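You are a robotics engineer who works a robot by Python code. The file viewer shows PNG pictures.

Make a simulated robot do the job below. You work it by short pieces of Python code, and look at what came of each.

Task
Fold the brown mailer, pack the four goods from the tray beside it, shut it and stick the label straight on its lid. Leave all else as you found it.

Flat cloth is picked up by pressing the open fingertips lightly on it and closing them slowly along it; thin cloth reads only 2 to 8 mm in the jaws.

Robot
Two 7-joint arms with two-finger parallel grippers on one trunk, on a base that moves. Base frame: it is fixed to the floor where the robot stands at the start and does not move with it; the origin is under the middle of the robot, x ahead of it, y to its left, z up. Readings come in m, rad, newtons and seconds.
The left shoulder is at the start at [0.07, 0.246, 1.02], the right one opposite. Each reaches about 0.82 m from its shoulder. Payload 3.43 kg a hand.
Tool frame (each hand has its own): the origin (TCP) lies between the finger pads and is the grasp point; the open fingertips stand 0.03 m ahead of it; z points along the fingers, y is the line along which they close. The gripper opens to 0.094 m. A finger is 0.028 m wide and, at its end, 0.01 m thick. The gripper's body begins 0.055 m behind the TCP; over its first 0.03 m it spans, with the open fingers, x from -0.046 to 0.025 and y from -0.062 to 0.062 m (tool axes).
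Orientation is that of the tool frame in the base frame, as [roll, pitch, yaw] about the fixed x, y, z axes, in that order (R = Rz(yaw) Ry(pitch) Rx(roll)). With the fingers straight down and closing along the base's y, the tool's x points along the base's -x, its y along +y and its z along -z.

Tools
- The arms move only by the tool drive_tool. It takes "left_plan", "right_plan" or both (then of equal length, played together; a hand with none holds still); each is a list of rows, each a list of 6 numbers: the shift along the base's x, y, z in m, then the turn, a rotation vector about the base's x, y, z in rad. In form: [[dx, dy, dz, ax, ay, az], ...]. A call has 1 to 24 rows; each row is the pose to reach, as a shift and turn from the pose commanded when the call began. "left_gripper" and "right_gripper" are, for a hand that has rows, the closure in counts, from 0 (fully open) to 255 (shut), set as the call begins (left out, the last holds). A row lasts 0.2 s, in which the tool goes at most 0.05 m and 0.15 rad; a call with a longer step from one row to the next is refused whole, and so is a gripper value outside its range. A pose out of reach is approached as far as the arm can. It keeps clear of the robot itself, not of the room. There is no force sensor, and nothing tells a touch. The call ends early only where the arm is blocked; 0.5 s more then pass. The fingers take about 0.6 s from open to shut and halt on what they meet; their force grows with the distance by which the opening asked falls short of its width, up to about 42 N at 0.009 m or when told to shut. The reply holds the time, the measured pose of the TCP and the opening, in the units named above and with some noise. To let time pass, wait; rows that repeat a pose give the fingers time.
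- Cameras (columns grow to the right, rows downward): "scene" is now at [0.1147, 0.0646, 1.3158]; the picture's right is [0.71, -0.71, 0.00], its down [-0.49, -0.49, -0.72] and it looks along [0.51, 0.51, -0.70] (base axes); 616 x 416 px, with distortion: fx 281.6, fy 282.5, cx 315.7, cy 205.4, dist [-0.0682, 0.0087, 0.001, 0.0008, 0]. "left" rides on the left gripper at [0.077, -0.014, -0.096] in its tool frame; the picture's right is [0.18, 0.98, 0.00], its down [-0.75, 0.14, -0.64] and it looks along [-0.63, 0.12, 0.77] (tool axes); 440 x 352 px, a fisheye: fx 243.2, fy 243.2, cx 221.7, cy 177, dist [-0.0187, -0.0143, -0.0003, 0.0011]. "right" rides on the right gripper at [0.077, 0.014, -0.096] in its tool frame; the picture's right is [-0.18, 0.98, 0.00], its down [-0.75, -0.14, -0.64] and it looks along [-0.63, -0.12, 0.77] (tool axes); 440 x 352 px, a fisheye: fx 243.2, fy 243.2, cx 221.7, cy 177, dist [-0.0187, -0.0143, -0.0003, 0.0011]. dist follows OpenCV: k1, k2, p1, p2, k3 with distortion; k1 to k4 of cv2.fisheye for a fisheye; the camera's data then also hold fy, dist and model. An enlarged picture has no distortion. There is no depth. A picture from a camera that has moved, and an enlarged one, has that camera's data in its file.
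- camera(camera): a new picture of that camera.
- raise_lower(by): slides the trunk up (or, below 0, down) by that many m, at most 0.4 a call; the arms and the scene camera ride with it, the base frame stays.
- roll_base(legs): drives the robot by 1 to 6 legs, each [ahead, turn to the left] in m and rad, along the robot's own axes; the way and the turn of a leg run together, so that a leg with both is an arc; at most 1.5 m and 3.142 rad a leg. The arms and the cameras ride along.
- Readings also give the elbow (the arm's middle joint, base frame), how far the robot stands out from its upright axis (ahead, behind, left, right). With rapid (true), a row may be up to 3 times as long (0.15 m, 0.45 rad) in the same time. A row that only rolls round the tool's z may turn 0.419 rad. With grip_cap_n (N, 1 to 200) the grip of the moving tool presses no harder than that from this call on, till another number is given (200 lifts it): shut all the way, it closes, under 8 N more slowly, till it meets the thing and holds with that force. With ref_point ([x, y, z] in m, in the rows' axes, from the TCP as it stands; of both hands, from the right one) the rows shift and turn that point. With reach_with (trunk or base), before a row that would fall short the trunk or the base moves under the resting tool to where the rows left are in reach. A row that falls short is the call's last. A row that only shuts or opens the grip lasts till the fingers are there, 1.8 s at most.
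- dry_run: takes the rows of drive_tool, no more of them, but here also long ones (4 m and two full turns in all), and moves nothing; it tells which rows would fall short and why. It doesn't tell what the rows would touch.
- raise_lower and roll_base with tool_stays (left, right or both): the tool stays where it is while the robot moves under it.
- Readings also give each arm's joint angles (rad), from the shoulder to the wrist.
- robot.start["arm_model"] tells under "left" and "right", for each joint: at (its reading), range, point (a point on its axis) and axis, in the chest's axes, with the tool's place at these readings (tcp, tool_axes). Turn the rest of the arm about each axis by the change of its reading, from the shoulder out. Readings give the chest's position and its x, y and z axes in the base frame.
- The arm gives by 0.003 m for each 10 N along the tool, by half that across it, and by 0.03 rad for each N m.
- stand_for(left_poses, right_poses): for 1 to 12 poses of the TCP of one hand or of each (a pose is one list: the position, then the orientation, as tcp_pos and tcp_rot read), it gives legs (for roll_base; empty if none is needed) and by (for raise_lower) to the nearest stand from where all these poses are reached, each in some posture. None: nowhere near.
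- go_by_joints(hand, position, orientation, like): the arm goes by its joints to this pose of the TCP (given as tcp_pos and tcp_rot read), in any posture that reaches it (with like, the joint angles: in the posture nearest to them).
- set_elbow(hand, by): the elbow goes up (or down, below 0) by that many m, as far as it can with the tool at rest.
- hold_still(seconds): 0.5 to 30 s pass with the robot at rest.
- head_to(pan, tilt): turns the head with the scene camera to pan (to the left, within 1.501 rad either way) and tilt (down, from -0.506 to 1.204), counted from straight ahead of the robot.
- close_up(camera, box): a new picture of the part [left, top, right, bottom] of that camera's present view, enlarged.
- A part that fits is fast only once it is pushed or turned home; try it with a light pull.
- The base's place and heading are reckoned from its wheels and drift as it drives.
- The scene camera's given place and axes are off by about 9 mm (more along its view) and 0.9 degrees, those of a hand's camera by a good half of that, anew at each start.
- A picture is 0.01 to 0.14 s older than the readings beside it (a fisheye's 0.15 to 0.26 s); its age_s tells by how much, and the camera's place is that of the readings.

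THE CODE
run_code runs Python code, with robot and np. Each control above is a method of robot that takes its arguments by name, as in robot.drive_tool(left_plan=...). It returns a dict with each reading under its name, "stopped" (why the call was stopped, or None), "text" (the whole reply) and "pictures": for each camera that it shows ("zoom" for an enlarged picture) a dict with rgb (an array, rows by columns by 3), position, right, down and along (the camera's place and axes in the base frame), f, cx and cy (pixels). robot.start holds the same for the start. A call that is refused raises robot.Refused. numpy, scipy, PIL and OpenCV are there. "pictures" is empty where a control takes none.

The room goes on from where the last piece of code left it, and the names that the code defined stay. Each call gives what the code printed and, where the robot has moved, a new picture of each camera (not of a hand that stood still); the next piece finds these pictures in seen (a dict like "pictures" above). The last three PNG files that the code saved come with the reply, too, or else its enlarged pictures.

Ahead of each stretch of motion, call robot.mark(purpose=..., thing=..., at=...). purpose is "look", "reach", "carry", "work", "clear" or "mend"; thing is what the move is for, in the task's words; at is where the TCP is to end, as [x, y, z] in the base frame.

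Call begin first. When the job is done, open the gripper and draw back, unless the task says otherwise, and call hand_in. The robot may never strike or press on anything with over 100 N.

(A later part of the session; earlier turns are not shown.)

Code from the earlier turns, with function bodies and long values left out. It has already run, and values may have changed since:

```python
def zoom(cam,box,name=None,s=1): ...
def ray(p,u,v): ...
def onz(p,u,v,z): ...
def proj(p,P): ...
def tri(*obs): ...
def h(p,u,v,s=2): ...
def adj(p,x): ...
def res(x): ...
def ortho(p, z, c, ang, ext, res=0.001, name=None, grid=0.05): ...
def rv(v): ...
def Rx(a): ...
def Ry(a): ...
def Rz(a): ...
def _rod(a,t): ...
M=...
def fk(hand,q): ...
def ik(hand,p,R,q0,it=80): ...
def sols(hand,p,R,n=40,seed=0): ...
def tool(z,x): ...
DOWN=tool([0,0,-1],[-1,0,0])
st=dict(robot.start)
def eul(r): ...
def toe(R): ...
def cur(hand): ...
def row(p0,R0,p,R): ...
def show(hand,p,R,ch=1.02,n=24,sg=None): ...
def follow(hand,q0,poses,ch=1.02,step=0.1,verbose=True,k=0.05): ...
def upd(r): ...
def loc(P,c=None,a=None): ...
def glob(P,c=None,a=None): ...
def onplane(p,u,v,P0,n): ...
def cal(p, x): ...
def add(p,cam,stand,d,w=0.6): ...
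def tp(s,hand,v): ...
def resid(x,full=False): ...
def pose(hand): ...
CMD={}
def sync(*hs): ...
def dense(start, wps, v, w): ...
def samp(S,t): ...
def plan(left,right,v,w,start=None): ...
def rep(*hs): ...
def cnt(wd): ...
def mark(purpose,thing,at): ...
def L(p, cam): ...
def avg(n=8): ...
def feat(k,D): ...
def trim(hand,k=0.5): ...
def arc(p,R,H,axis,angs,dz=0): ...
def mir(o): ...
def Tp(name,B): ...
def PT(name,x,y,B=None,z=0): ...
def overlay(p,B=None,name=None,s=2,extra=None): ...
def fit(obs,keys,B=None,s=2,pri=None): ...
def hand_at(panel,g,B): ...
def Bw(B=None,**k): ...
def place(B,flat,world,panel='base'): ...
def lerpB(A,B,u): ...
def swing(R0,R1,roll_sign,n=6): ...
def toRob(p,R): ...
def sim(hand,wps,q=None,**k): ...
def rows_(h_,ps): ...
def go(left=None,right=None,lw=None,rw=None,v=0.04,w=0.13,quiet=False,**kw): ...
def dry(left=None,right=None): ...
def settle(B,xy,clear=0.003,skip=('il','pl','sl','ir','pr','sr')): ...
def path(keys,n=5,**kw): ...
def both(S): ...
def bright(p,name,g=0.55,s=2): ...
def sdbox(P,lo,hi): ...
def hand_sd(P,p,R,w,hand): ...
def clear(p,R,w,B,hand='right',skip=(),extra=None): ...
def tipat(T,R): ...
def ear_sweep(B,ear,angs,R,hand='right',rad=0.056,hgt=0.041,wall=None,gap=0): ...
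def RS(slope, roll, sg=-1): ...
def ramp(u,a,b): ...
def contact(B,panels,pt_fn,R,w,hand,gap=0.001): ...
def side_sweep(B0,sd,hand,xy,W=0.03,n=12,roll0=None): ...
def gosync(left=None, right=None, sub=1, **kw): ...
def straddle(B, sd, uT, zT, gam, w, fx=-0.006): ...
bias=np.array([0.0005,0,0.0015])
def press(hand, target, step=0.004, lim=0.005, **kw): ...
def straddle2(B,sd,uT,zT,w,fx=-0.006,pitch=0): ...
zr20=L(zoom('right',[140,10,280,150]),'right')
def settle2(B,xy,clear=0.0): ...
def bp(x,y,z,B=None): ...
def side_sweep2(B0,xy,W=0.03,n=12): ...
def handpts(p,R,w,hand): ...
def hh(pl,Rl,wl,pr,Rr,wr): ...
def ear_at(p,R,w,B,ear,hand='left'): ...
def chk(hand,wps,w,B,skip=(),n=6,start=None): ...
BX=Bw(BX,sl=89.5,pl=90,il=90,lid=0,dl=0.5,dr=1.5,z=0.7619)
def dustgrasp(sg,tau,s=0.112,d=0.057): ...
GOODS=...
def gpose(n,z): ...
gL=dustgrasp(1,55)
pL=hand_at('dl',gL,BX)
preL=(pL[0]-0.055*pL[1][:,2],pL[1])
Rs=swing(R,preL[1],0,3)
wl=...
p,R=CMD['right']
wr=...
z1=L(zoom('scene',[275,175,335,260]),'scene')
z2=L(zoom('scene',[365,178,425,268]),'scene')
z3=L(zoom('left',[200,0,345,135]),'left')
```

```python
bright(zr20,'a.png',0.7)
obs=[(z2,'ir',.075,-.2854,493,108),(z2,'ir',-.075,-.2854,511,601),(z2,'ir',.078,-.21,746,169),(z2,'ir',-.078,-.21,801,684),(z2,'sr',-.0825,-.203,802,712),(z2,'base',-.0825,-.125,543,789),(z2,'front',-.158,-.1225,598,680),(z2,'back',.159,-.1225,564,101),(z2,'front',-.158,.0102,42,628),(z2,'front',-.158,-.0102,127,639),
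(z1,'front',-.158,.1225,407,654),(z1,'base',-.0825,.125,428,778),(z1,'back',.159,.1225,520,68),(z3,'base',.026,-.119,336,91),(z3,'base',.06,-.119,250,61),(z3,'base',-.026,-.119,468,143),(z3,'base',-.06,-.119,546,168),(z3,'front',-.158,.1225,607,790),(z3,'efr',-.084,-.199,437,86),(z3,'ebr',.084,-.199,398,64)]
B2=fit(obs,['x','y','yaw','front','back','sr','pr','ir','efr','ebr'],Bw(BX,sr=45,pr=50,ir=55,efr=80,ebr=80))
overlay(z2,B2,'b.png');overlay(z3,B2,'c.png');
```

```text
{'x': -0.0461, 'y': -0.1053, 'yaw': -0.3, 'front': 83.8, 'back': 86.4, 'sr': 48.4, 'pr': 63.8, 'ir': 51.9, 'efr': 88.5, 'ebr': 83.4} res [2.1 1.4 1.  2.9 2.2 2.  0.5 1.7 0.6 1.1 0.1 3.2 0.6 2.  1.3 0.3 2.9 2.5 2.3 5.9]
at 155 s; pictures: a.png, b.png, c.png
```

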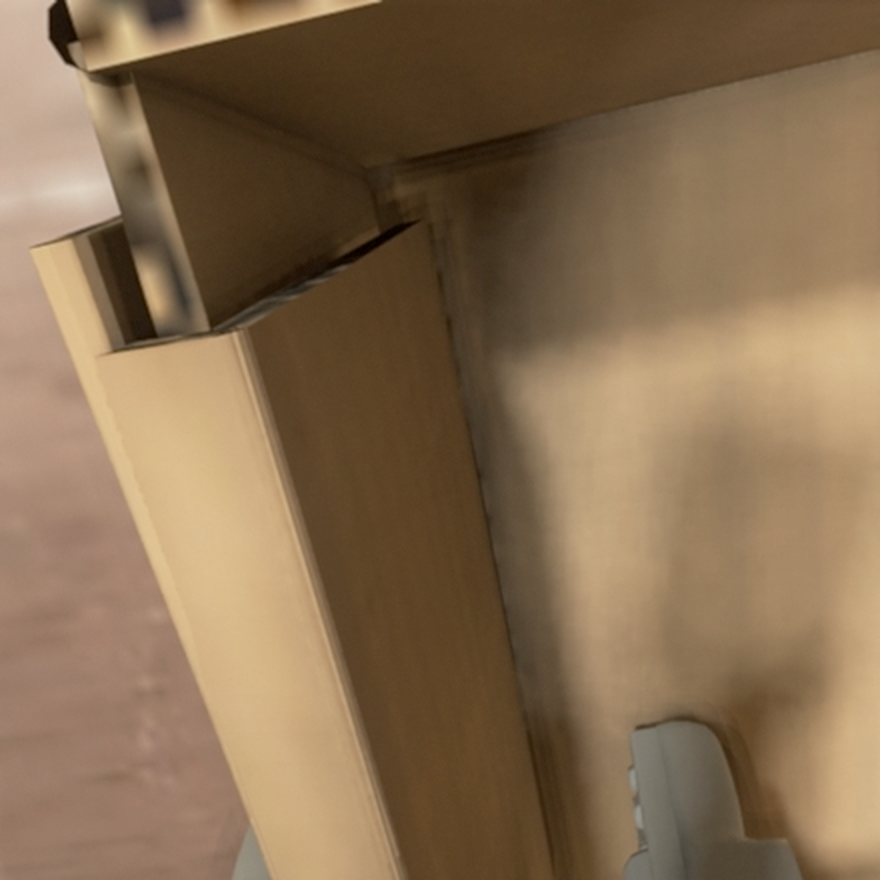

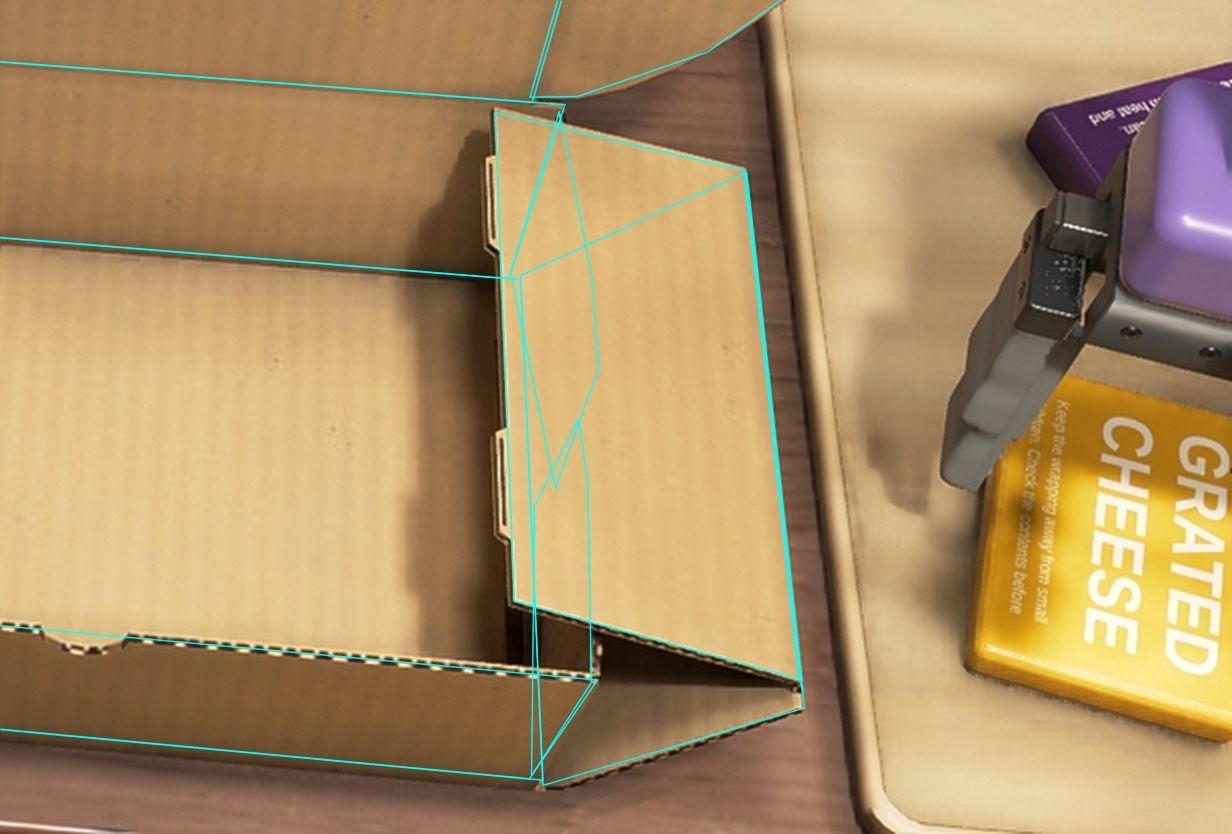

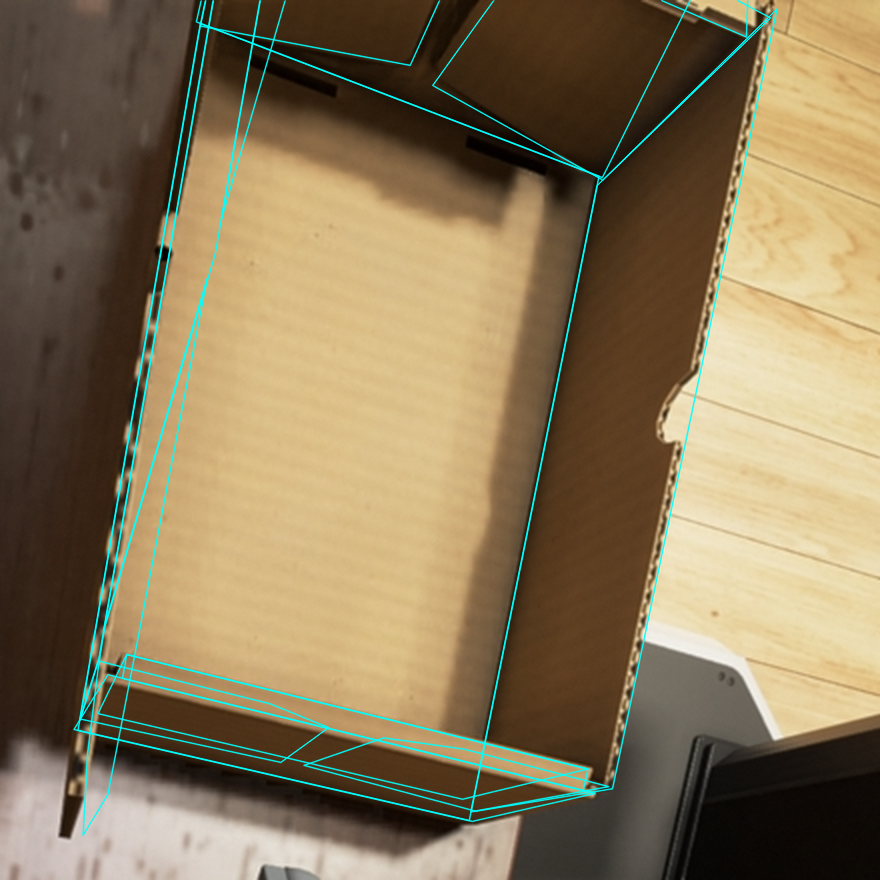

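```python
BX=Bw(B2,y=-0.1055,dl=3)
RP=RS(86,0,1);pP=tipat(bp(0,0.1215,0.079),RP)
wl=[(np.array([-0.005,0.11,0.985]),RS(66,0,1)),(np.array([-0.042,0.05,0.925]),RS(80,0,1)),(pP+[0,0,0.012],RP),(pP+[0,0,-0.0015],RP,0.007)]
chk('left',wl,0.04,BX)
W=0.05
seqR=[(-0.066,0.057,30),(-0.048,0.060,30),(-0.031,0.064,30),(-0.016,0.064,30),(-0.004,0.062,28),(-0.003,0.058,21),(-0.003,0.052,15),(-0.003,0.044,12),(-0.004,0.034,8)]
wr2=[straddle(BX,'r',*a,W) for a in seqR]
p,R=CMD['right']
wr=[(p+[0,0.012,0.03],swing(R,wr2[0][1],0,3)[0]),(wr2[0][0]+[0,-0.035,0.012],swing(R,wr2[0][1],0,3)[2]),wr2[0]]
chk('right',wr,0.05,BX)
sim('right',wr+wr2[1:]);sim('left',wl)
dry(left=wl,right=wr+wr2[1:])
```

```text
[-0.005  0.11   0.985] {}
[-0.042  0.05   0.925] {}
[-0.0456  0.0181  0.8828] {}
[-0.0456  0.0181  0.8693] {'f:sl': -1, 'f:pl': -1, 'f:il': 0, 'f:ebl': 3, 'f:efl': 2}
[-0.048  -0.3755  0.86  ] {}
[-0.0529 -0.3248  0.8695] {}
[-0.0529 -0.2898  0.8575] {}
   [ 1.78  0.96  1.04  1.68  1.45  1.3  -2.76] [ 0.26 -0.47  0.02] err 0.000 jump 0.09
   [ 1.41  1.05  1.48  1.7   1.57  1.25 -2.98] [ 0.24 -0.48 -0.03] err 0.007 jump 0.32
   [ 1.39  0.97  1.47  1.68  1.57  1.2  -2.93] [ 0.25 -0.47 -0.04] err 0.000 jump 0.05
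   [ 1.4   0.94  1.47  1.69  1.55  1.19 -2.88] [ 0.26 -0.46 -0.04] err 0.000 jump 0.05
   [ 1.41  0.9   1.46  1.7   1.54  1.18 -2.83] [ 0.27 -0.46 -0.03] err 0.000 jump 0.05
   [ 1.42  0.87  1.46  1.7   1.53  1.17 -2.79] [ 0.28 -0.45 -0.04] err 0.000 jump 0.04
   [ 1.43  0.82  1.44  1.69  1.49  1.17 -2.73] [ 0.29 -0.44 -0.03] err 0.000 jump 0.06
   [ 1.5   0.75  1.37  1.68  1.4   1.23 -2.64] [ 0.3  -0.42 -0.02] err 0.000 jump 0.05
   [ 1.55  0.69  1.31  1.66  1.34  1.27 -2.58] [ 0.31 -0.41 -0.01] err 0.000 jump 0.04
   [ 1.56  0.64  1.27  1.64  1.31  1.29 -2.55] [ 0.32 -0.4  -0.01] err 0.000 jump 0.04
   [ 1.57  0.59  1.23  1.62  1.27  1.31 -2.52] [ 0.33 -0.38 -0.01] err 0.000 jump 0.05
   [ 1.67  0.95  1.49  1.55  1.51  1.59 -1.47] [0.26 0.46 0.02] err 0.000 jump 0.13
   [ 1.68  0.81  1.36  1.72  1.29  1.54 -1.13] [0.29 0.43 0.02] err 0.000 jump 0.07
   [ 1.65  0.66  1.29  1.67  1.21  1.51 -1.01] [0.32 0.4  0.01] err 0.000 jump 0.05
   [ 1.63  0.65  1.28  1.66  1.2   1.49 -1.  ] [0.32 0.4  0.01] err 0.000 jump 0.03
every row is in reach
at 155 s; pictures: scene
```

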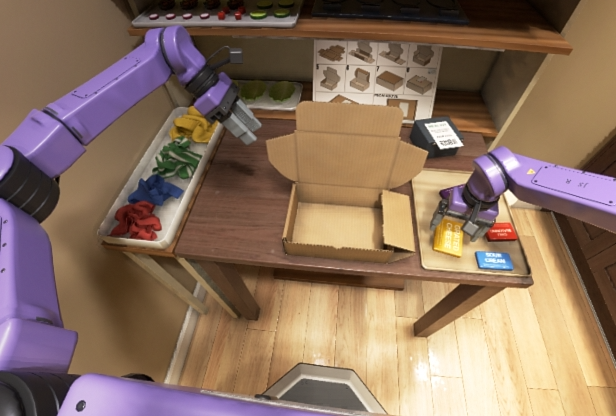

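```python
seqR[0]=(-0.066,0.058,27);seqR[1]=(-0.048,0.061,29)
wr2=[straddle(BX,'r',*a,W) for a in seqR]
wr=[(p+[0,0.012,0.03],swing(R,wr2[0][1],0,3)[0]),(wr2[0][0]+[0,-0.03,0.012],swing(R,wr2[0][1],0,4)[2]),wr2[0]]
mark('mend','mailer right side wall',wr2[-1][0])
go(left=wl,right=wr,rw=W)
gosync(right=wr2[1:7],sub=2);rep('left')
zs=L(zoom('scene',[270,160,430,275]),'scene');overlay(zs,Bw(BX,sr=89,pr=60,ir=58,efr=90,ebr=90),'a.png');
zr=L(robot.camera(camera='right')['pictures']['right'],'right');overlay(zr,Bw(BX,sr=89,pr=60,ir=58,efr=90,ebr=90),'b.png');
```

```text
left p [-0.045   0.0173  0.8743] err mm [ 0.6 -0.8  5. ] deg [-0.2 -0.   0.1] w 0.0397 q [ 1.61  0.66  1.31  1.66  1.18  1.51 -1.01] elb [-0.24  0.29  1.14]
right p [-0.0492 -0.2878  0.8593] err mm [3.8 0.  1.2] deg [ 0.  -0.2  0. ] w 0.0505 q [ 1.62  0.92  1.2   1.69  1.68  1.1  -2.88] elb [-0.3  -0.57  1.14]
right p [-0.0501 -0.2169  0.8731] err mm [ 2.5  0.2 23.7] deg [-0.6 -0.2 -0.1] w 0.0491 q [ 1.74  0.64  1.12  1.66  1.52  1.19 -2.57] elb [-0.25 -0.51  1.17]
left p [-0.0445  0.0182  0.8731] err mm [1.1 0.1 3.8] deg [-0.4 -0.4  0.1] w 0.0395 q [ 1.6   0.66  1.31  1.66  1.18  1.5  -1.  ] elb [-0.24  0.29  1.14]
at 161 s; pictures: scene, right, left, a.png, b.png
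```

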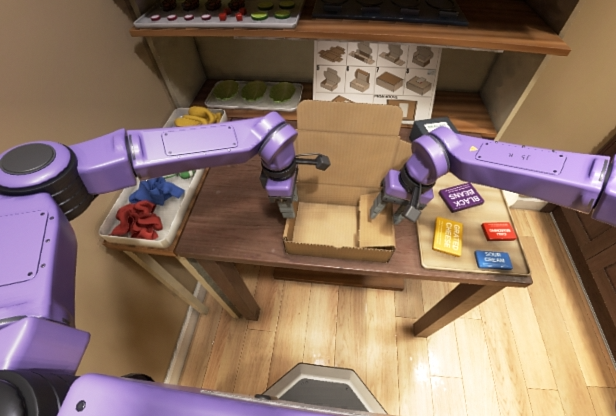

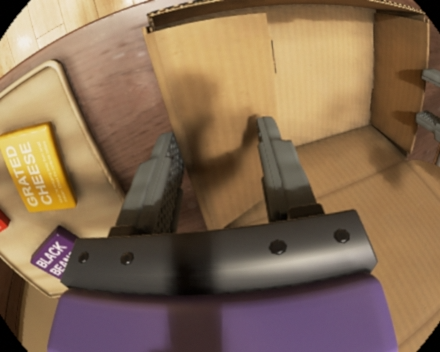

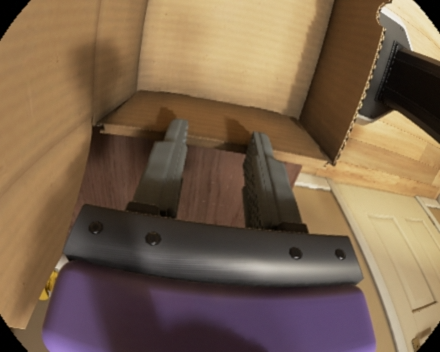

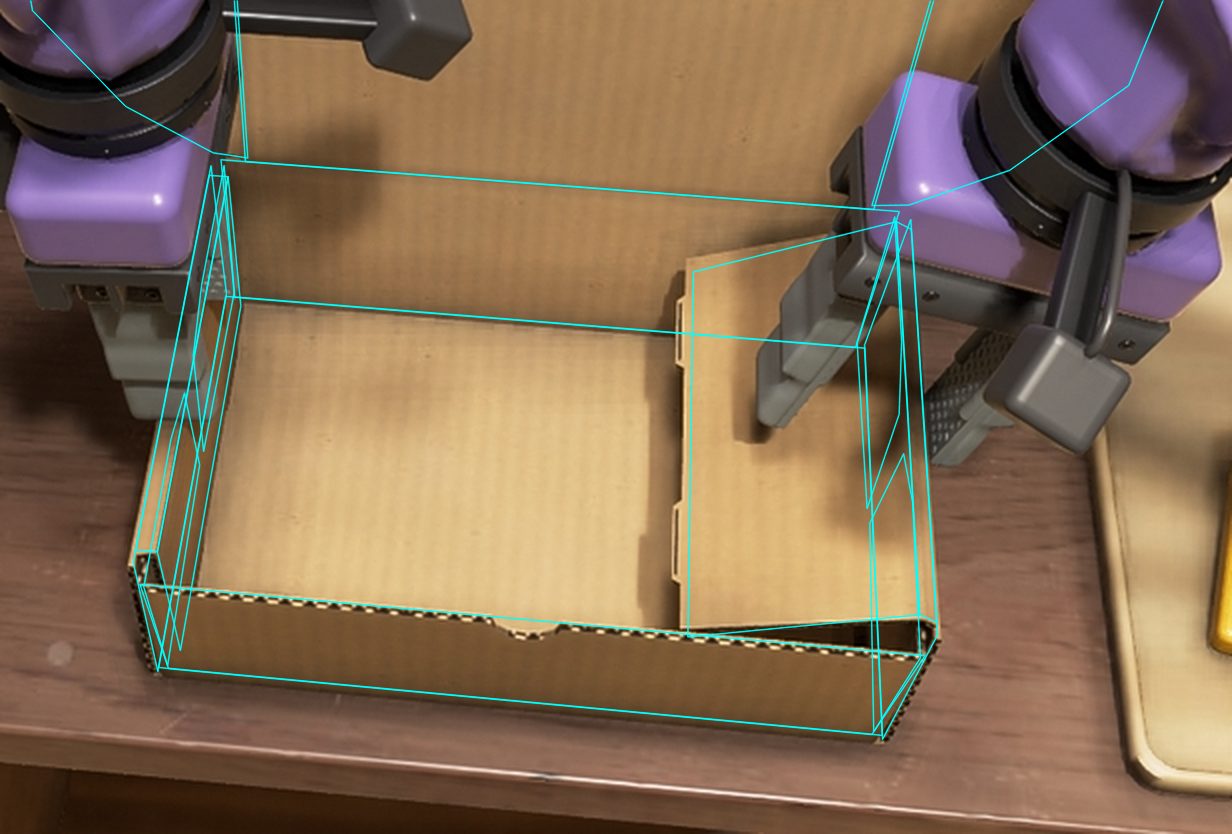

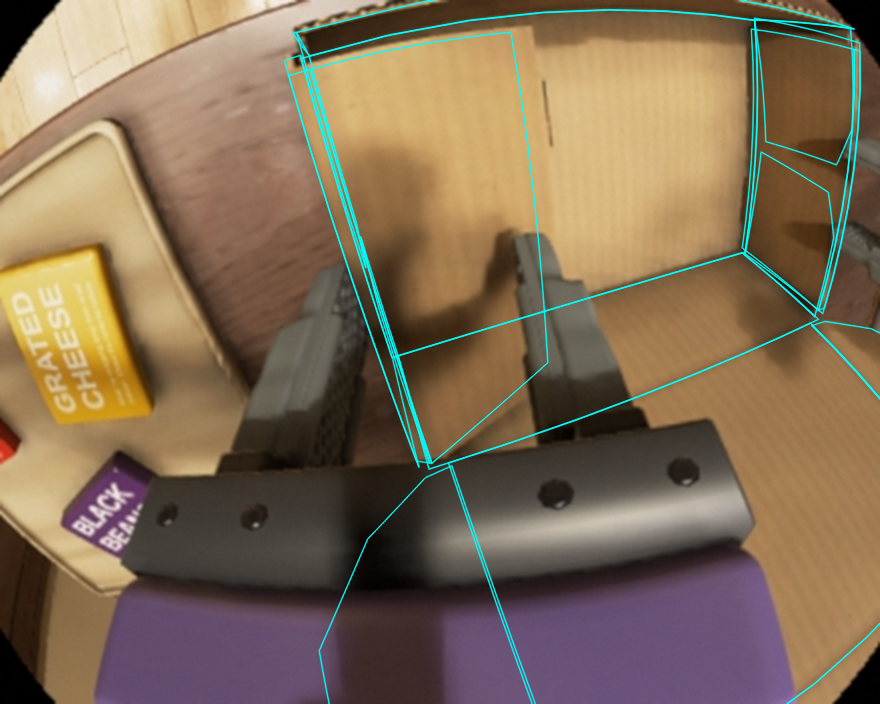

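```python
print({k:v for k,v in st.items() if k not in('pictures',)})
z=L(zoom('right',[135,105,215,185]),'right');bright(z,'a.png',0.7)
z=L(zoom('scene',[375,195,415,235]),'scene');bright(z,'b.png',0.7)
p,R=pose('right');print(p+R@[0,-0.025,0.03]-bp(0,-0.125,0),p+R@[0,0.025,0.03]-bp(0,-0.125,0),CMD['right'][0])
```

```text
{'stopped': None, 'text': 'time_s: 0.0\nleft_tcp_pos: [0.3526, 0.4704, 1.0026]\nleft_tcp_rot: [-3.141, 0.0, 3.14]\nleft_width: 0.0941\nleft_joint angles: [2.96, -0.126, -0.791, 1.96, 0.623, -1.36, -0.49]\nleft_elbow: [0.1429, 0.2307, 1.3024]\nright_tcp_pos: [0.4835, 0.0763, 0.9809]\nright_tcp_rot: [3.141, 0.001, 3.14]\nright_width: 0.0942\nright_joint angles: [2.199, -0.023, 1.201, 1.23, 1.735, 1.782, -2.597]\nright_elbow: [0.3097, -0.2133, 1.1821]\ntrunk travel left (down, up): [-0.6, 0.24]\nrobot x, y, heading: [-0.001, -0.0012, 0.002]\nstands out: [0.54, 0.272, 0.532, 0.309]\nchest position: [0.0008, 0.001, 1.0188]\nchest axes: [[1.0, 0.0, -0.0001], [0.0, 1.0, -0.0001], [0.0001, 0.0001, 1.0]]\nhead pan, tilt: [0.785, 0.771]', 'time_s': 160.9, 'left_tcp_pos': [0.4765, 0.6175, 0.8731], 'left_tcp_rot': [-3.134, -0.076, -1.335], 'left_width': 0.0395, 'left_joint angles': [1.602, 0.656, 1.314, 1.658, 1.175, 1.504, -1.005], 'left_elbow': [0.2207, 0.8387, 1.1395], 'right_tcp_pos': [0.5255, 0.3875, 0.8731], 'right_tcp_rot': [2.891, 0.003, -2.913], 'right_width': 0.0491, 'right_joint angles': [1.74, 0.637, 1.122, 1.663, 1.524, 1.19, -2.574], 'right_elbow': [0.3944, 0.0585, 1.1666], 'trunk travel left (down, up)': [-0.719, 0.121], 'robot x, y, heading': [0.0018, 0.3762, 0.22], 'stands out': [0.571, 0.272, 0.474, 0.473], 'chest position': [-0.0036, 0.3774, 1.1393], 'chest axes': [[0.9759, 0.2181, 0.0047], [-0.2181, 0.9759, -0.0008], [-0.0048, -0.0003, 1.0]],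 'head pan, tilt': [0.119, 0.949], 'arm_model': {'left': {'at': [2.96008, -0.12584, -0.79116, 1.96088, 0.62238, -1.35944, -0.48974], 'range': [[-1.15192, 2.96706], [-0.40143, 2.56563], [-2.56563, 2.56563], [0.03491, 2.51327], [-2.86234, 2.86234], [-2.86234, 2.86234], [-3.00197, 3.00197]], 'point': [[0.0699, 0.1769, 0.0001], [0.0699, 0.2461, 0.0001], [0.0854, 0.2352, 0.0849], [0.1427, 0.2307, 0.2815], [0.2183, 0.3101, 0.2643], [0.3517, 0.4694, 0.1717], [0.3517, 0.4694, 0.1167]], 'axis': [[0.0, -1.0, -0.0001], [-0.9836, 0.0, 0.1804], [-0.179, 0.1256, -0.9758], [-0.6836, 0.6975, 0.2152], [-0.5865, -0.7003, 0.407], [0.407, -0.7643, 0.5003], [-0.0006, -0.0001, 1.0]], 'slides': [False, False, False, False, False, False, False], 'tcp': [0.3518, 0.4694, -0.0183], 'tool_axes': [[-1.0, 0.0002, -0.0006], [0.0002, 1.0, 0.0001], [0.0006, 0.0001, -1.0]]}, 'right': {'at': [2.19859, -0.02234, 1.20026, 1.22976, 1.73468, 1.78163, -2.59792], 'range': [[-1.15192, 2.96706], [-0.40143, 2.56563], [-2.56563, 2.56563], [0.03491, 2.51327], [-2.86234, 2.86234], [-2.86234, 2.86234], [-3.00197, 3.00197]], 'point': [[0.0699, -0.1772, 0.0001], [0.0699, -0.2464, 0.0], [0.1401, -0.2445, 0.0511], [0.3099, -0.2123, 0.1611], [0.3793, -0.1262, 0.1708], [0.4828, 0.0753, 0.15], [0.4829, 0.0754, 0.095]], 'axis': [[0.0, -1.0, -0.0001], [0.5875, 0.0001, -0.8092], [0.809, 0.0223, 0.5874], [-0.5542, 0.3619, 0.7496], [0.4552, 0.8857, -0.0911], [-0.446, 0.7425, -0.4997], [0.0016, 0.0016, -1.0]], 'slides': [False, False, False, False, False, False, False], 'tcp': [0.4831, 0.0756, -0.04], 'tool_axes': [[-1.0, 0.0015, -0.0016], [0.0015, 1.0, 0.0016], [0.0016, 0.0016, -1.0]]}}, "left joints allow a turn about the tool's z of": [1.92, -4.887], "right joints allow a turn about the tool's z of": [5.585, -0.349]}
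[-0.0035 -0.0031  0.0759] [-0.0032  0.0453  0.0883] [-0.0526 -0.2171  0.8494]
at 161 s; pictures: a.png, b.png
```

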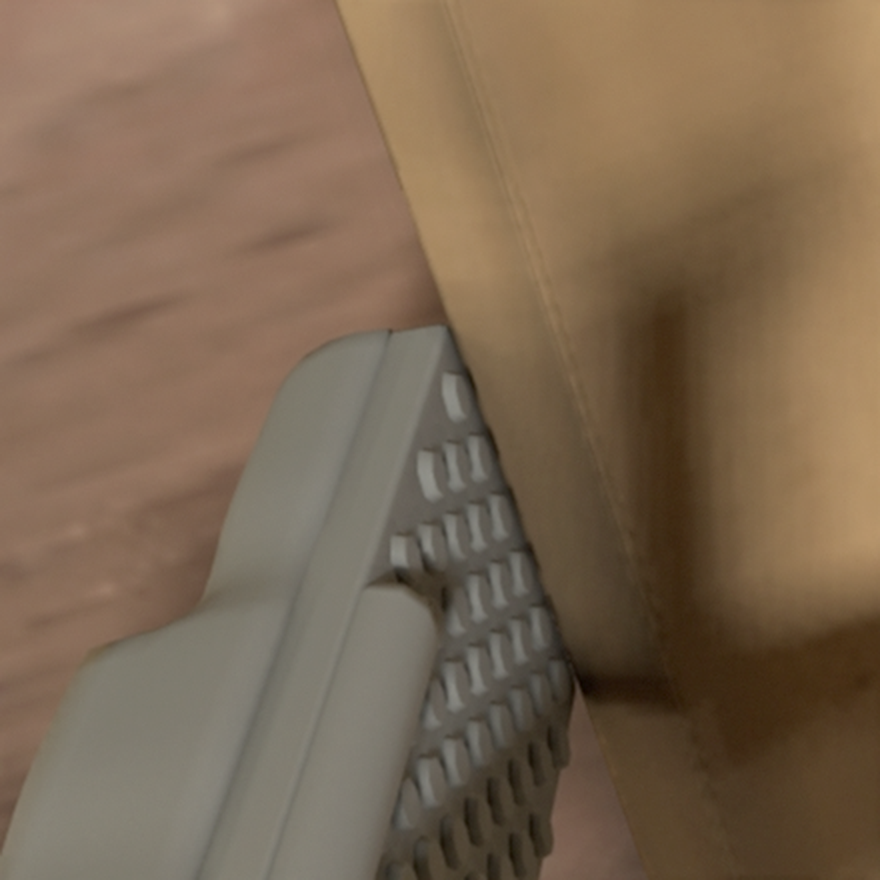

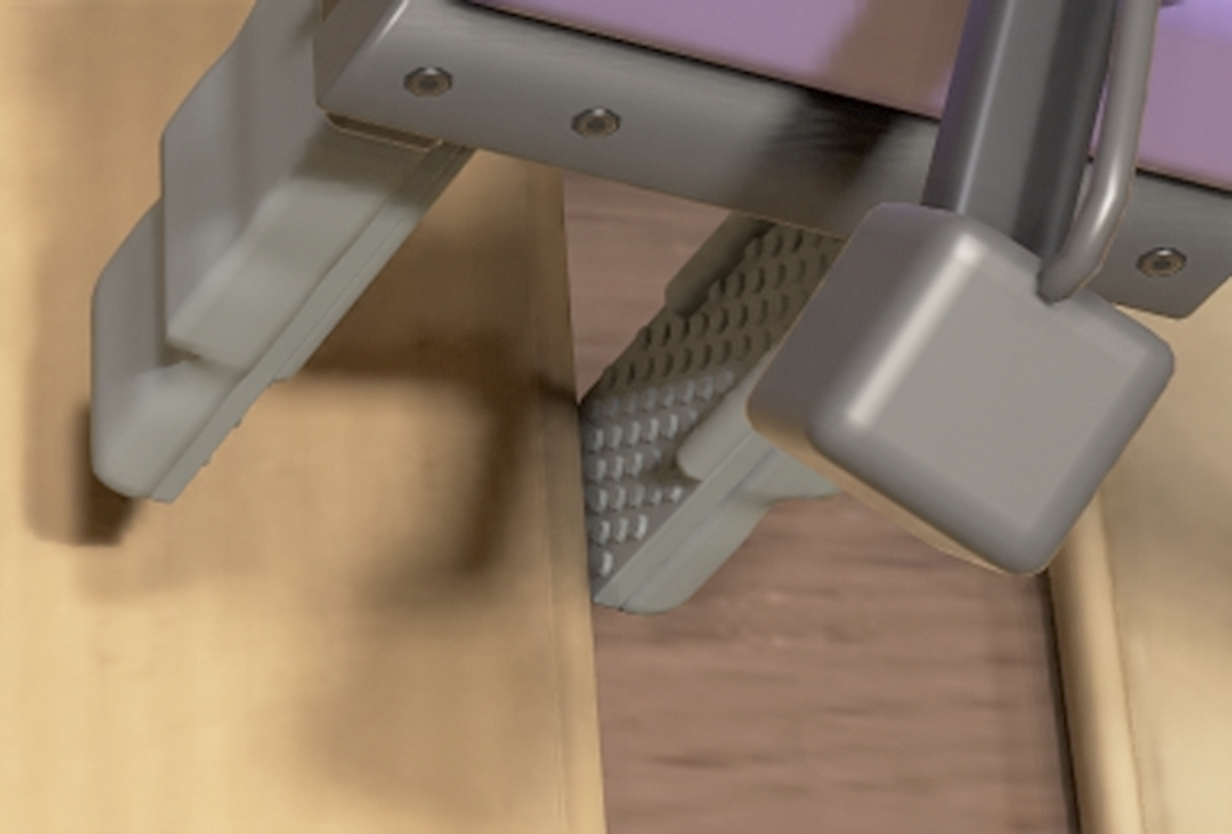

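```python
S_=lambda u,z,g,w: straddle(BX,'r',u,z,g,w)
mark('mend','mailer right side wall',S_(-0.032,0.05,28,0.08)[0])
go(right=[S_(-0.004,0.078,15,0.05)+(0.03,),S_(-0.028,0.080,21,0.05),S_(-0.06,0.071,26,0.05)],v=0.025)
wr=[S_(-0.072,0.052,27,0.08),S_(-0.066,0.047,28,0.08)]
chk('right',wr,0.08,BX)
go(right=wr,rw=0.08,v=0.015)
zs=L(zoom('scene',[350,175,450,265]),'scene');overlay(zs,BX,'a.png');
zr=L(robot.camera(camera='right')['pictures']['right'],'right');overlay(zr,BX,'b.png');
```

```text
right p [-0.0528 -0.2802  0.8718] err mm [0.1 1.  0.9] deg [-0.1 -0.2  0.1] w 0.05 q [ 1.67  0.9   1.17  1.71  1.67  1.12 -2.84] elb [-0.3  -0.56  1.15]
[-0.0529 -0.2805  0.8589] {}
[-0.0529 -0.2752  0.8543] {'f:ir': 5}
right p [-0.0522 -0.2759  0.8553] err mm [ 0.7 -0.7  1. ] deg [-0.2 -0.1  0. ] w 0.0803 q [ 1.62  0.89  1.18  1.69  1.7   1.07 -2.86] elb [-0.3  -0.56  1.14]
at 164 s; pictures: scene, right, a.png, b.png
```

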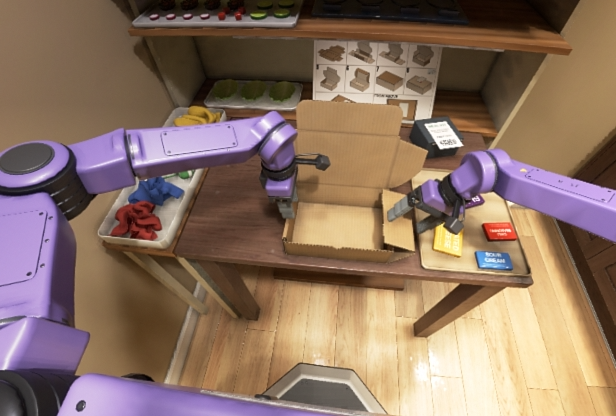

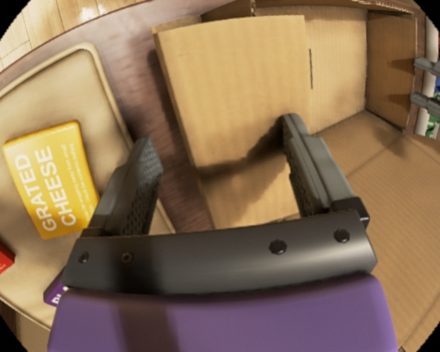

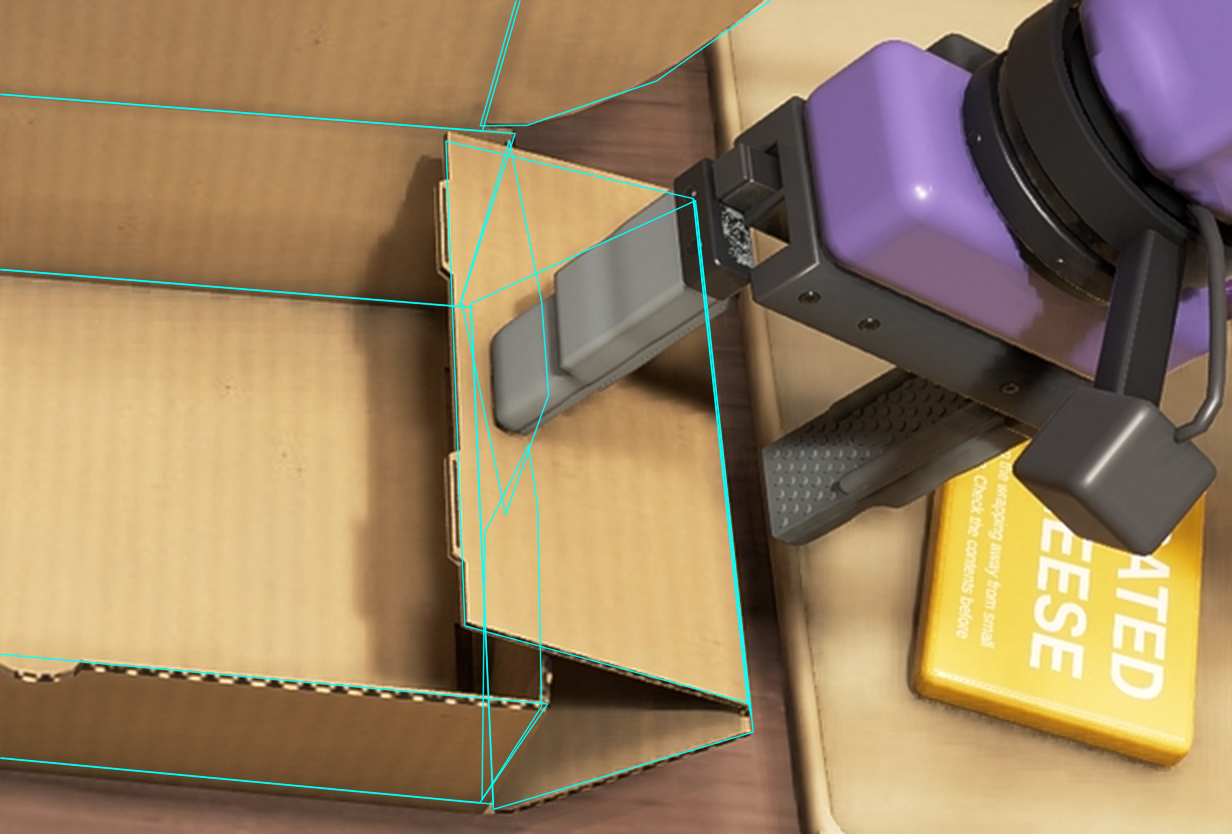

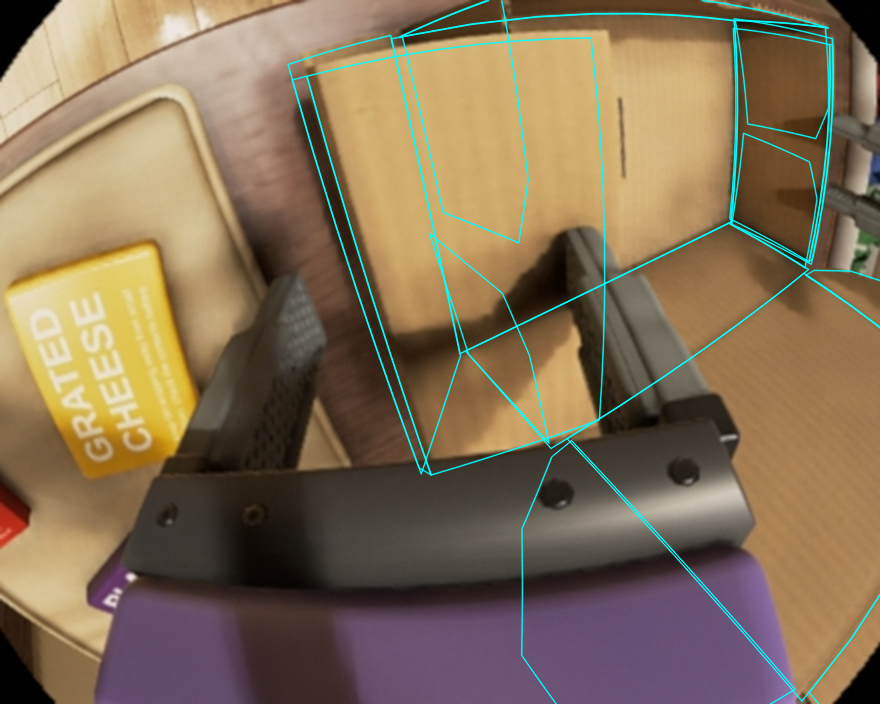

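```python
def load(hand): return float(np.linalg.norm(pose(hand)[0]-CMD[hand][0]-(bias if hand=='right' else 0)))
mark('work','mailer right side wall',S_(-0.004,0.034,8,0.05)[0])
go(right=[S_(-0.05,0.048,28,0.08),S_(-0.036,0.052,29,0.08),S_(-0.028,0.052,29,0.08)],v=0.015)
if load('right')<0.004:
    go(right=[S_(-0.004,0.056,26,0.05),S_(-0.003,0.052,17,0.05)],rw=0.05,v=0.012,w=0.08)
    if load('right')<0.004:
        go(right=[S_(-0.003,0.044,12,0.05),S_(-0.004,0.033,8,0.05)],v=0.008,w=0.08)
rep('left')
zs=L(zoom('scene',[340,175,430,265]),'scene');overlay(zs,Bw(BX,sr=89,pr=68,ir=66,efr=90,ebr=90),'a.png');
```

```text
right p [-0.0511 -0.2374  0.8594] err mm [ 1.6  0.6 -0.2] deg [-0.1 -0.1  0.1] w 0.0804 q [ 1.61  0.82  1.2   1.68  1.7   1.03 -2.78] elb [-0.28 -0.55  1.14]
right p [-0.0513 -0.219   0.8505] err mm [ 1.3 -0.7  0.5] deg [-0.2 -0.2  0.1] w 0.0545 q [ 1.7   0.65  1.11  1.67  1.54  1.11 -2.58] elb [-0.25 -0.51  1.16]
right p [-0.0526 -0.2138  0.8295] err mm [0.  0.1 1.3] deg [-0.2 -0.1  0.2] w 0.0506 q [ 1.72  0.53  1.04  1.62  1.46  1.17 -2.49] elb [-0.24 -0.48  1.16]
left p [-0.0446  0.0186  0.8731] err mm [1.  0.5 3.8] deg [-0.1 -0.   0.1] w 0.0397 q [ 1.61  0.66  1.31  1.66  1.18  1.51 -1.  ] elb [-0.24  0.29  1.14]
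at 167 s; pictures: scene, right, a.png
```

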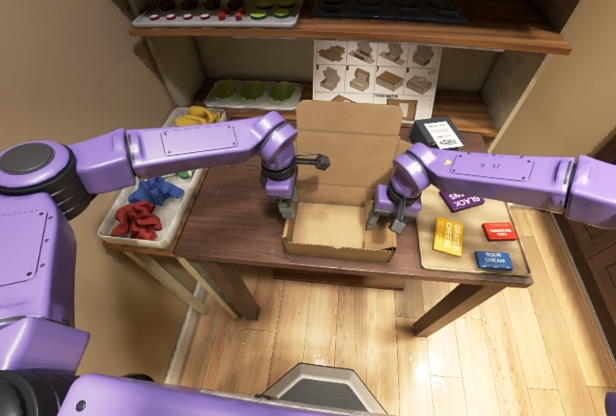

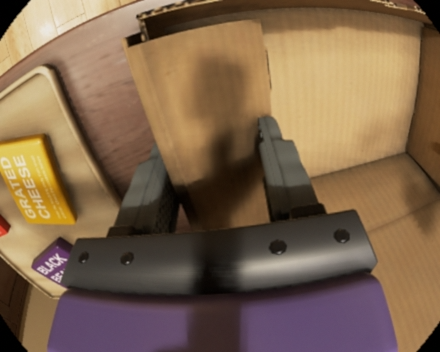

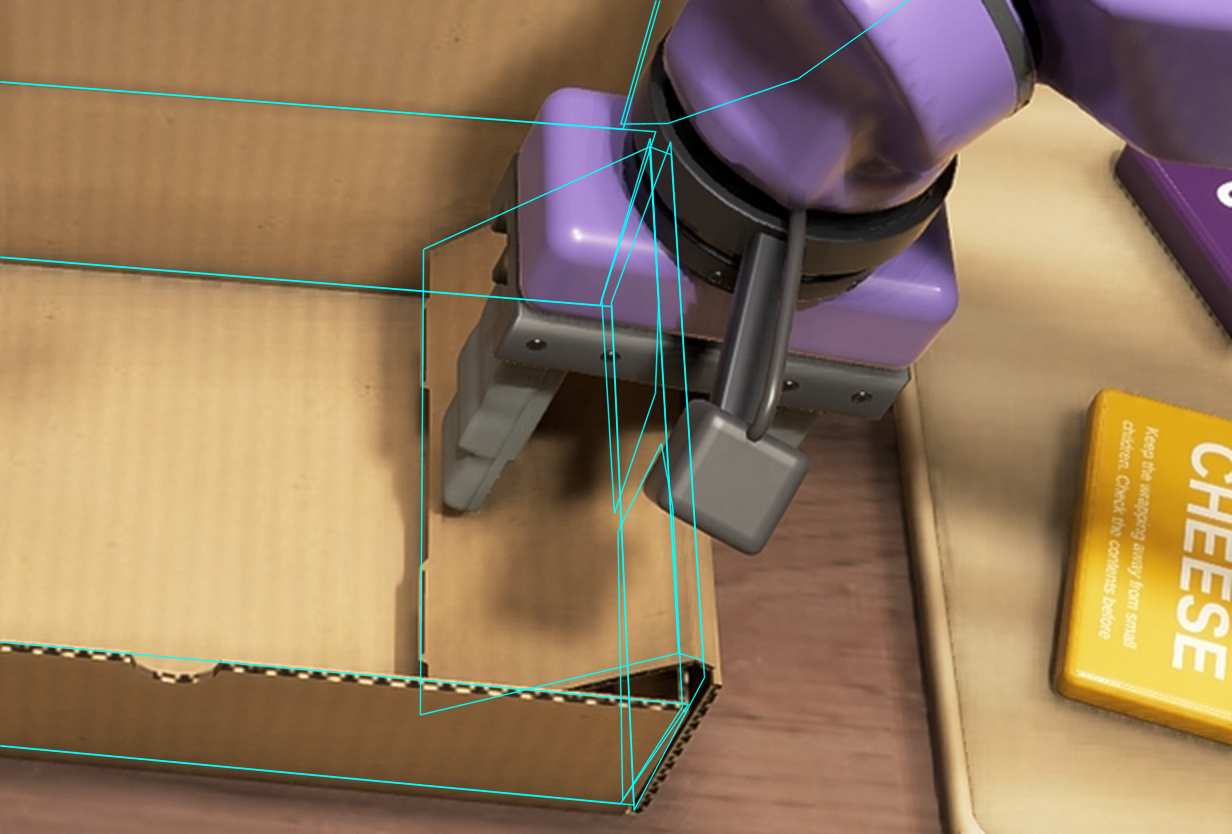

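```python
a2=S_(-0.005,0.020,3,0.039);a3=S_(-0.0045,0.007,0,0.029);a4=S_(-0.003,0.006,0,0.013)
mark('work','mailer right inner flap',a4[0])
go(right=[a2],rw=0.039,v=0.008,grip_cap_n=15)
if load('right')<0.005:
    go(right=[a3],rw=0.029,v=0.008)
    if load('right')<0.005:
        go(right=[a4+(0.005,),a4],rw=0.0,grip_cap_n=42)
        upd(robot.hold_still(seconds=0.5));rep()
z=L(zoom('right',[130,0,290,150]),'right');bright(z,'a.png',0.7)
zs=L(zoom('scene',[270,160,430,275]),'scene');overlay(zs,Bw(BX,sr=89,pr=90,ir=90,efr=90,ebr=90),'b.png');
```

```text
right p [-0.0527 -0.2177  0.8145] err mm [-0.1 -0.1  1.5] deg [-0.1  0.   0.1] w 0.0389 q [ 1.72  0.47  1.    1.58  1.42  1.2  -2.46] elb [-0.23 -0.47  1.16]
right p [-0.0512 -0.2194  0.8008] err mm [1.4 1.1 1.8] deg [-0.2 -0.2  0.2] w 0.0293 q [ 1.7   0.42  0.97  1.55  1.39  1.21 -2.44] elb [-0.22 -0.45  1.16]
right p [-0.0515 -0.2246  0.8006] err mm [1.2 2.4 2.6] deg [-0.  -0.2  0.2] w 0.0128 q [ 1.7   0.44  0.96  1.56  1.39  1.2  -2.44] elb [-0.22 -0.46  1.16]
left p [-0.0445  0.0169  0.873 ] err mm [ 1.1 -1.2  3.7] deg [-0.1 -0.   0.1] w 0.0401 q [ 1.61  0.66  1.31  1.66  1.18  1.51 -1.01] elb [-0.24  0.29  1.14]
right p [-0.0514 -0.2246  0.8006] err mm [1.3 2.4 2.6] deg [-0.  -0.2  0.2] w 0.0128 q [ 1.7   0.44  0.96  1.56  1.39  1.2  -2.44] elb [-0.22 -0.46  1.16]
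at 171 s; pictures: scene, right, a.png, b.png
```

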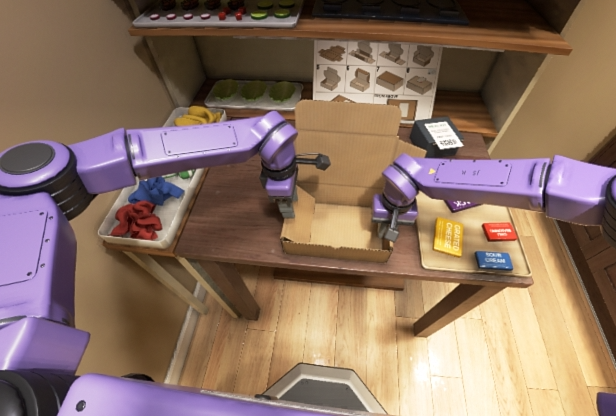

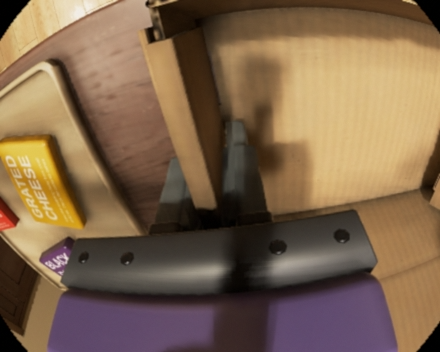

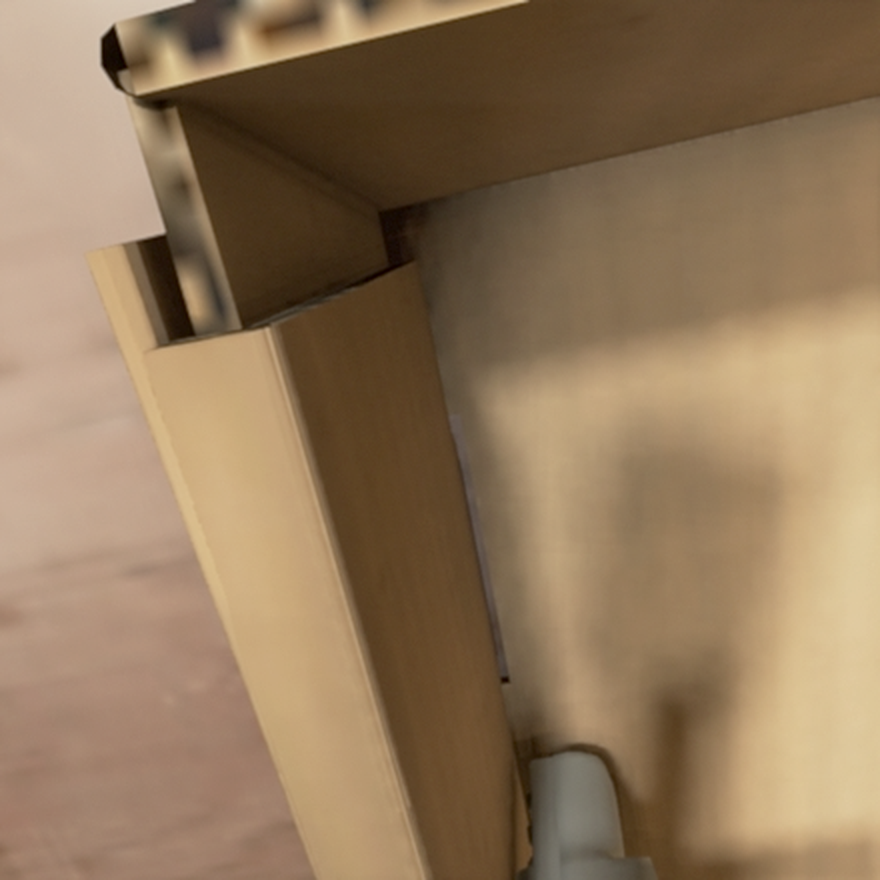

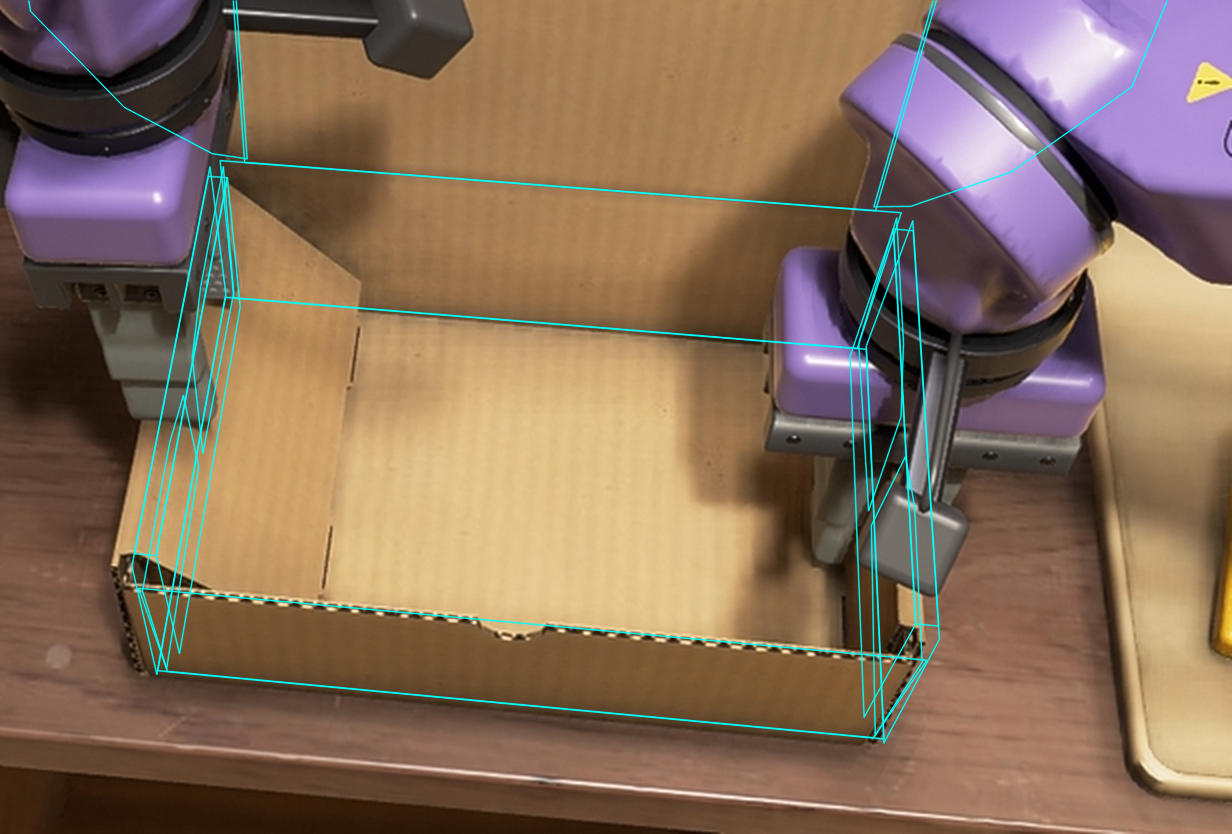

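```python
pr_,Rr_=pose('right');tgtR=(np.array([CMD['right'][0][0],pr_[1],0.7992]),CMD['right'][1])
BX=Bw(BX,y=pr_[1]+0.1215,sr=89.5,pr=90,ir=90,efr=90,ebr=90,sl=48,pl=60,il=56,efl=84,ebl=84)
SLf=lambda u,z,g,w: straddle(BX,'l',u,z,g,w)
p,R=CMD['left'];st0=SLf(-0.068,0.047,28,0.08);Rs=swing(R,st0[1],0,4)
wl=[(p+[0,0,0.012],R,0.012),(p+[-0.002,0.01,0.036],R),(np.array([-0.051,0.05,0.905]),Rs[1]),(st0[0]+[0,0.006,0.028],Rs[3]),(st0[0]+[0,0.004,0.014],st0[1])]
chk('left',wl+[st0],0.08,BX);sim('left',wl+[st0])
if dry(left=wl+[st0]):
    mark('mend','mailer left side wall',st0[0])
    go(left=wl,right=[tgtR+(0.002,)],lw=0.08)
    zs=L(zoom('scene',[250,160,410,275]),'scene');overlay(zs,BX,'a.png');
    zl=L(robot.camera(camera='left')['pictures']['left'],'left');overlay(zl,BX,'b.png');
```

```text
[-0.0456  0.0181  0.8813] {'f:ebl': 5, 'f:efl': 3, 'f:il': -2}
[-0.0476  0.0281  0.9053] {}
[-0.051  0.05   0.905] {}
[-0.0514  0.0747  0.8823] {}
[-0.0514  0.0727  0.8683] {}
[-0.0514  0.0687  0.8543] {'f:il': 5}
   [ 1.63  0.66  1.31  1.67  1.18  1.53 -1.01] [0.32 0.4  0.01] err 0.000 jump 0.02
   [ 1.68  0.7   1.31  1.7   1.21  1.57 -1.04] [0.31 0.41 0.02] err 0.000 jump 0.03
   [ 1.66  0.86  1.32  1.76  1.39  1.38 -1.91] [0.28 0.45 0.01] err 0.000 jump 0.11
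   [ 1.55  1.    1.34  1.74  1.6   1.2  -2.87] [ 0.25  0.47 -0.01] err 0.000 jump 0.12
   [ 1.53  0.98  1.34  1.72  1.6   1.17 -2.87] [ 0.25  0.47 -0.01] err 0.000 jump 0.03
   [ 1.5   0.96  1.33  1.71  1.6   1.14 -2.86] [ 0.26  0.47 -0.02] err 0.000 jump 0.03
every row is in reach
left p [-0.0496  0.0738  0.8685] err mm [1.7 1.  0.2] deg [-0.1 -0.1 -0.1] w 0.0797 q [ 1.51  0.99  1.37  1.73  1.58  1.19 -2.88] elb [-0.31  0.36  1.12]
right p [-0.0514 -0.225   0.8008] err mm [ 1.2 -0.4  1.6] deg [ 0.1 -0.3  0. ] w 0.0128 q [ 1.71  0.44  0.96  1.57  1.39  1.21 -2.44] elb [-0.23 -0.46  1.16]
at 175 s; pictures: scene, left, a.png, b.png
```

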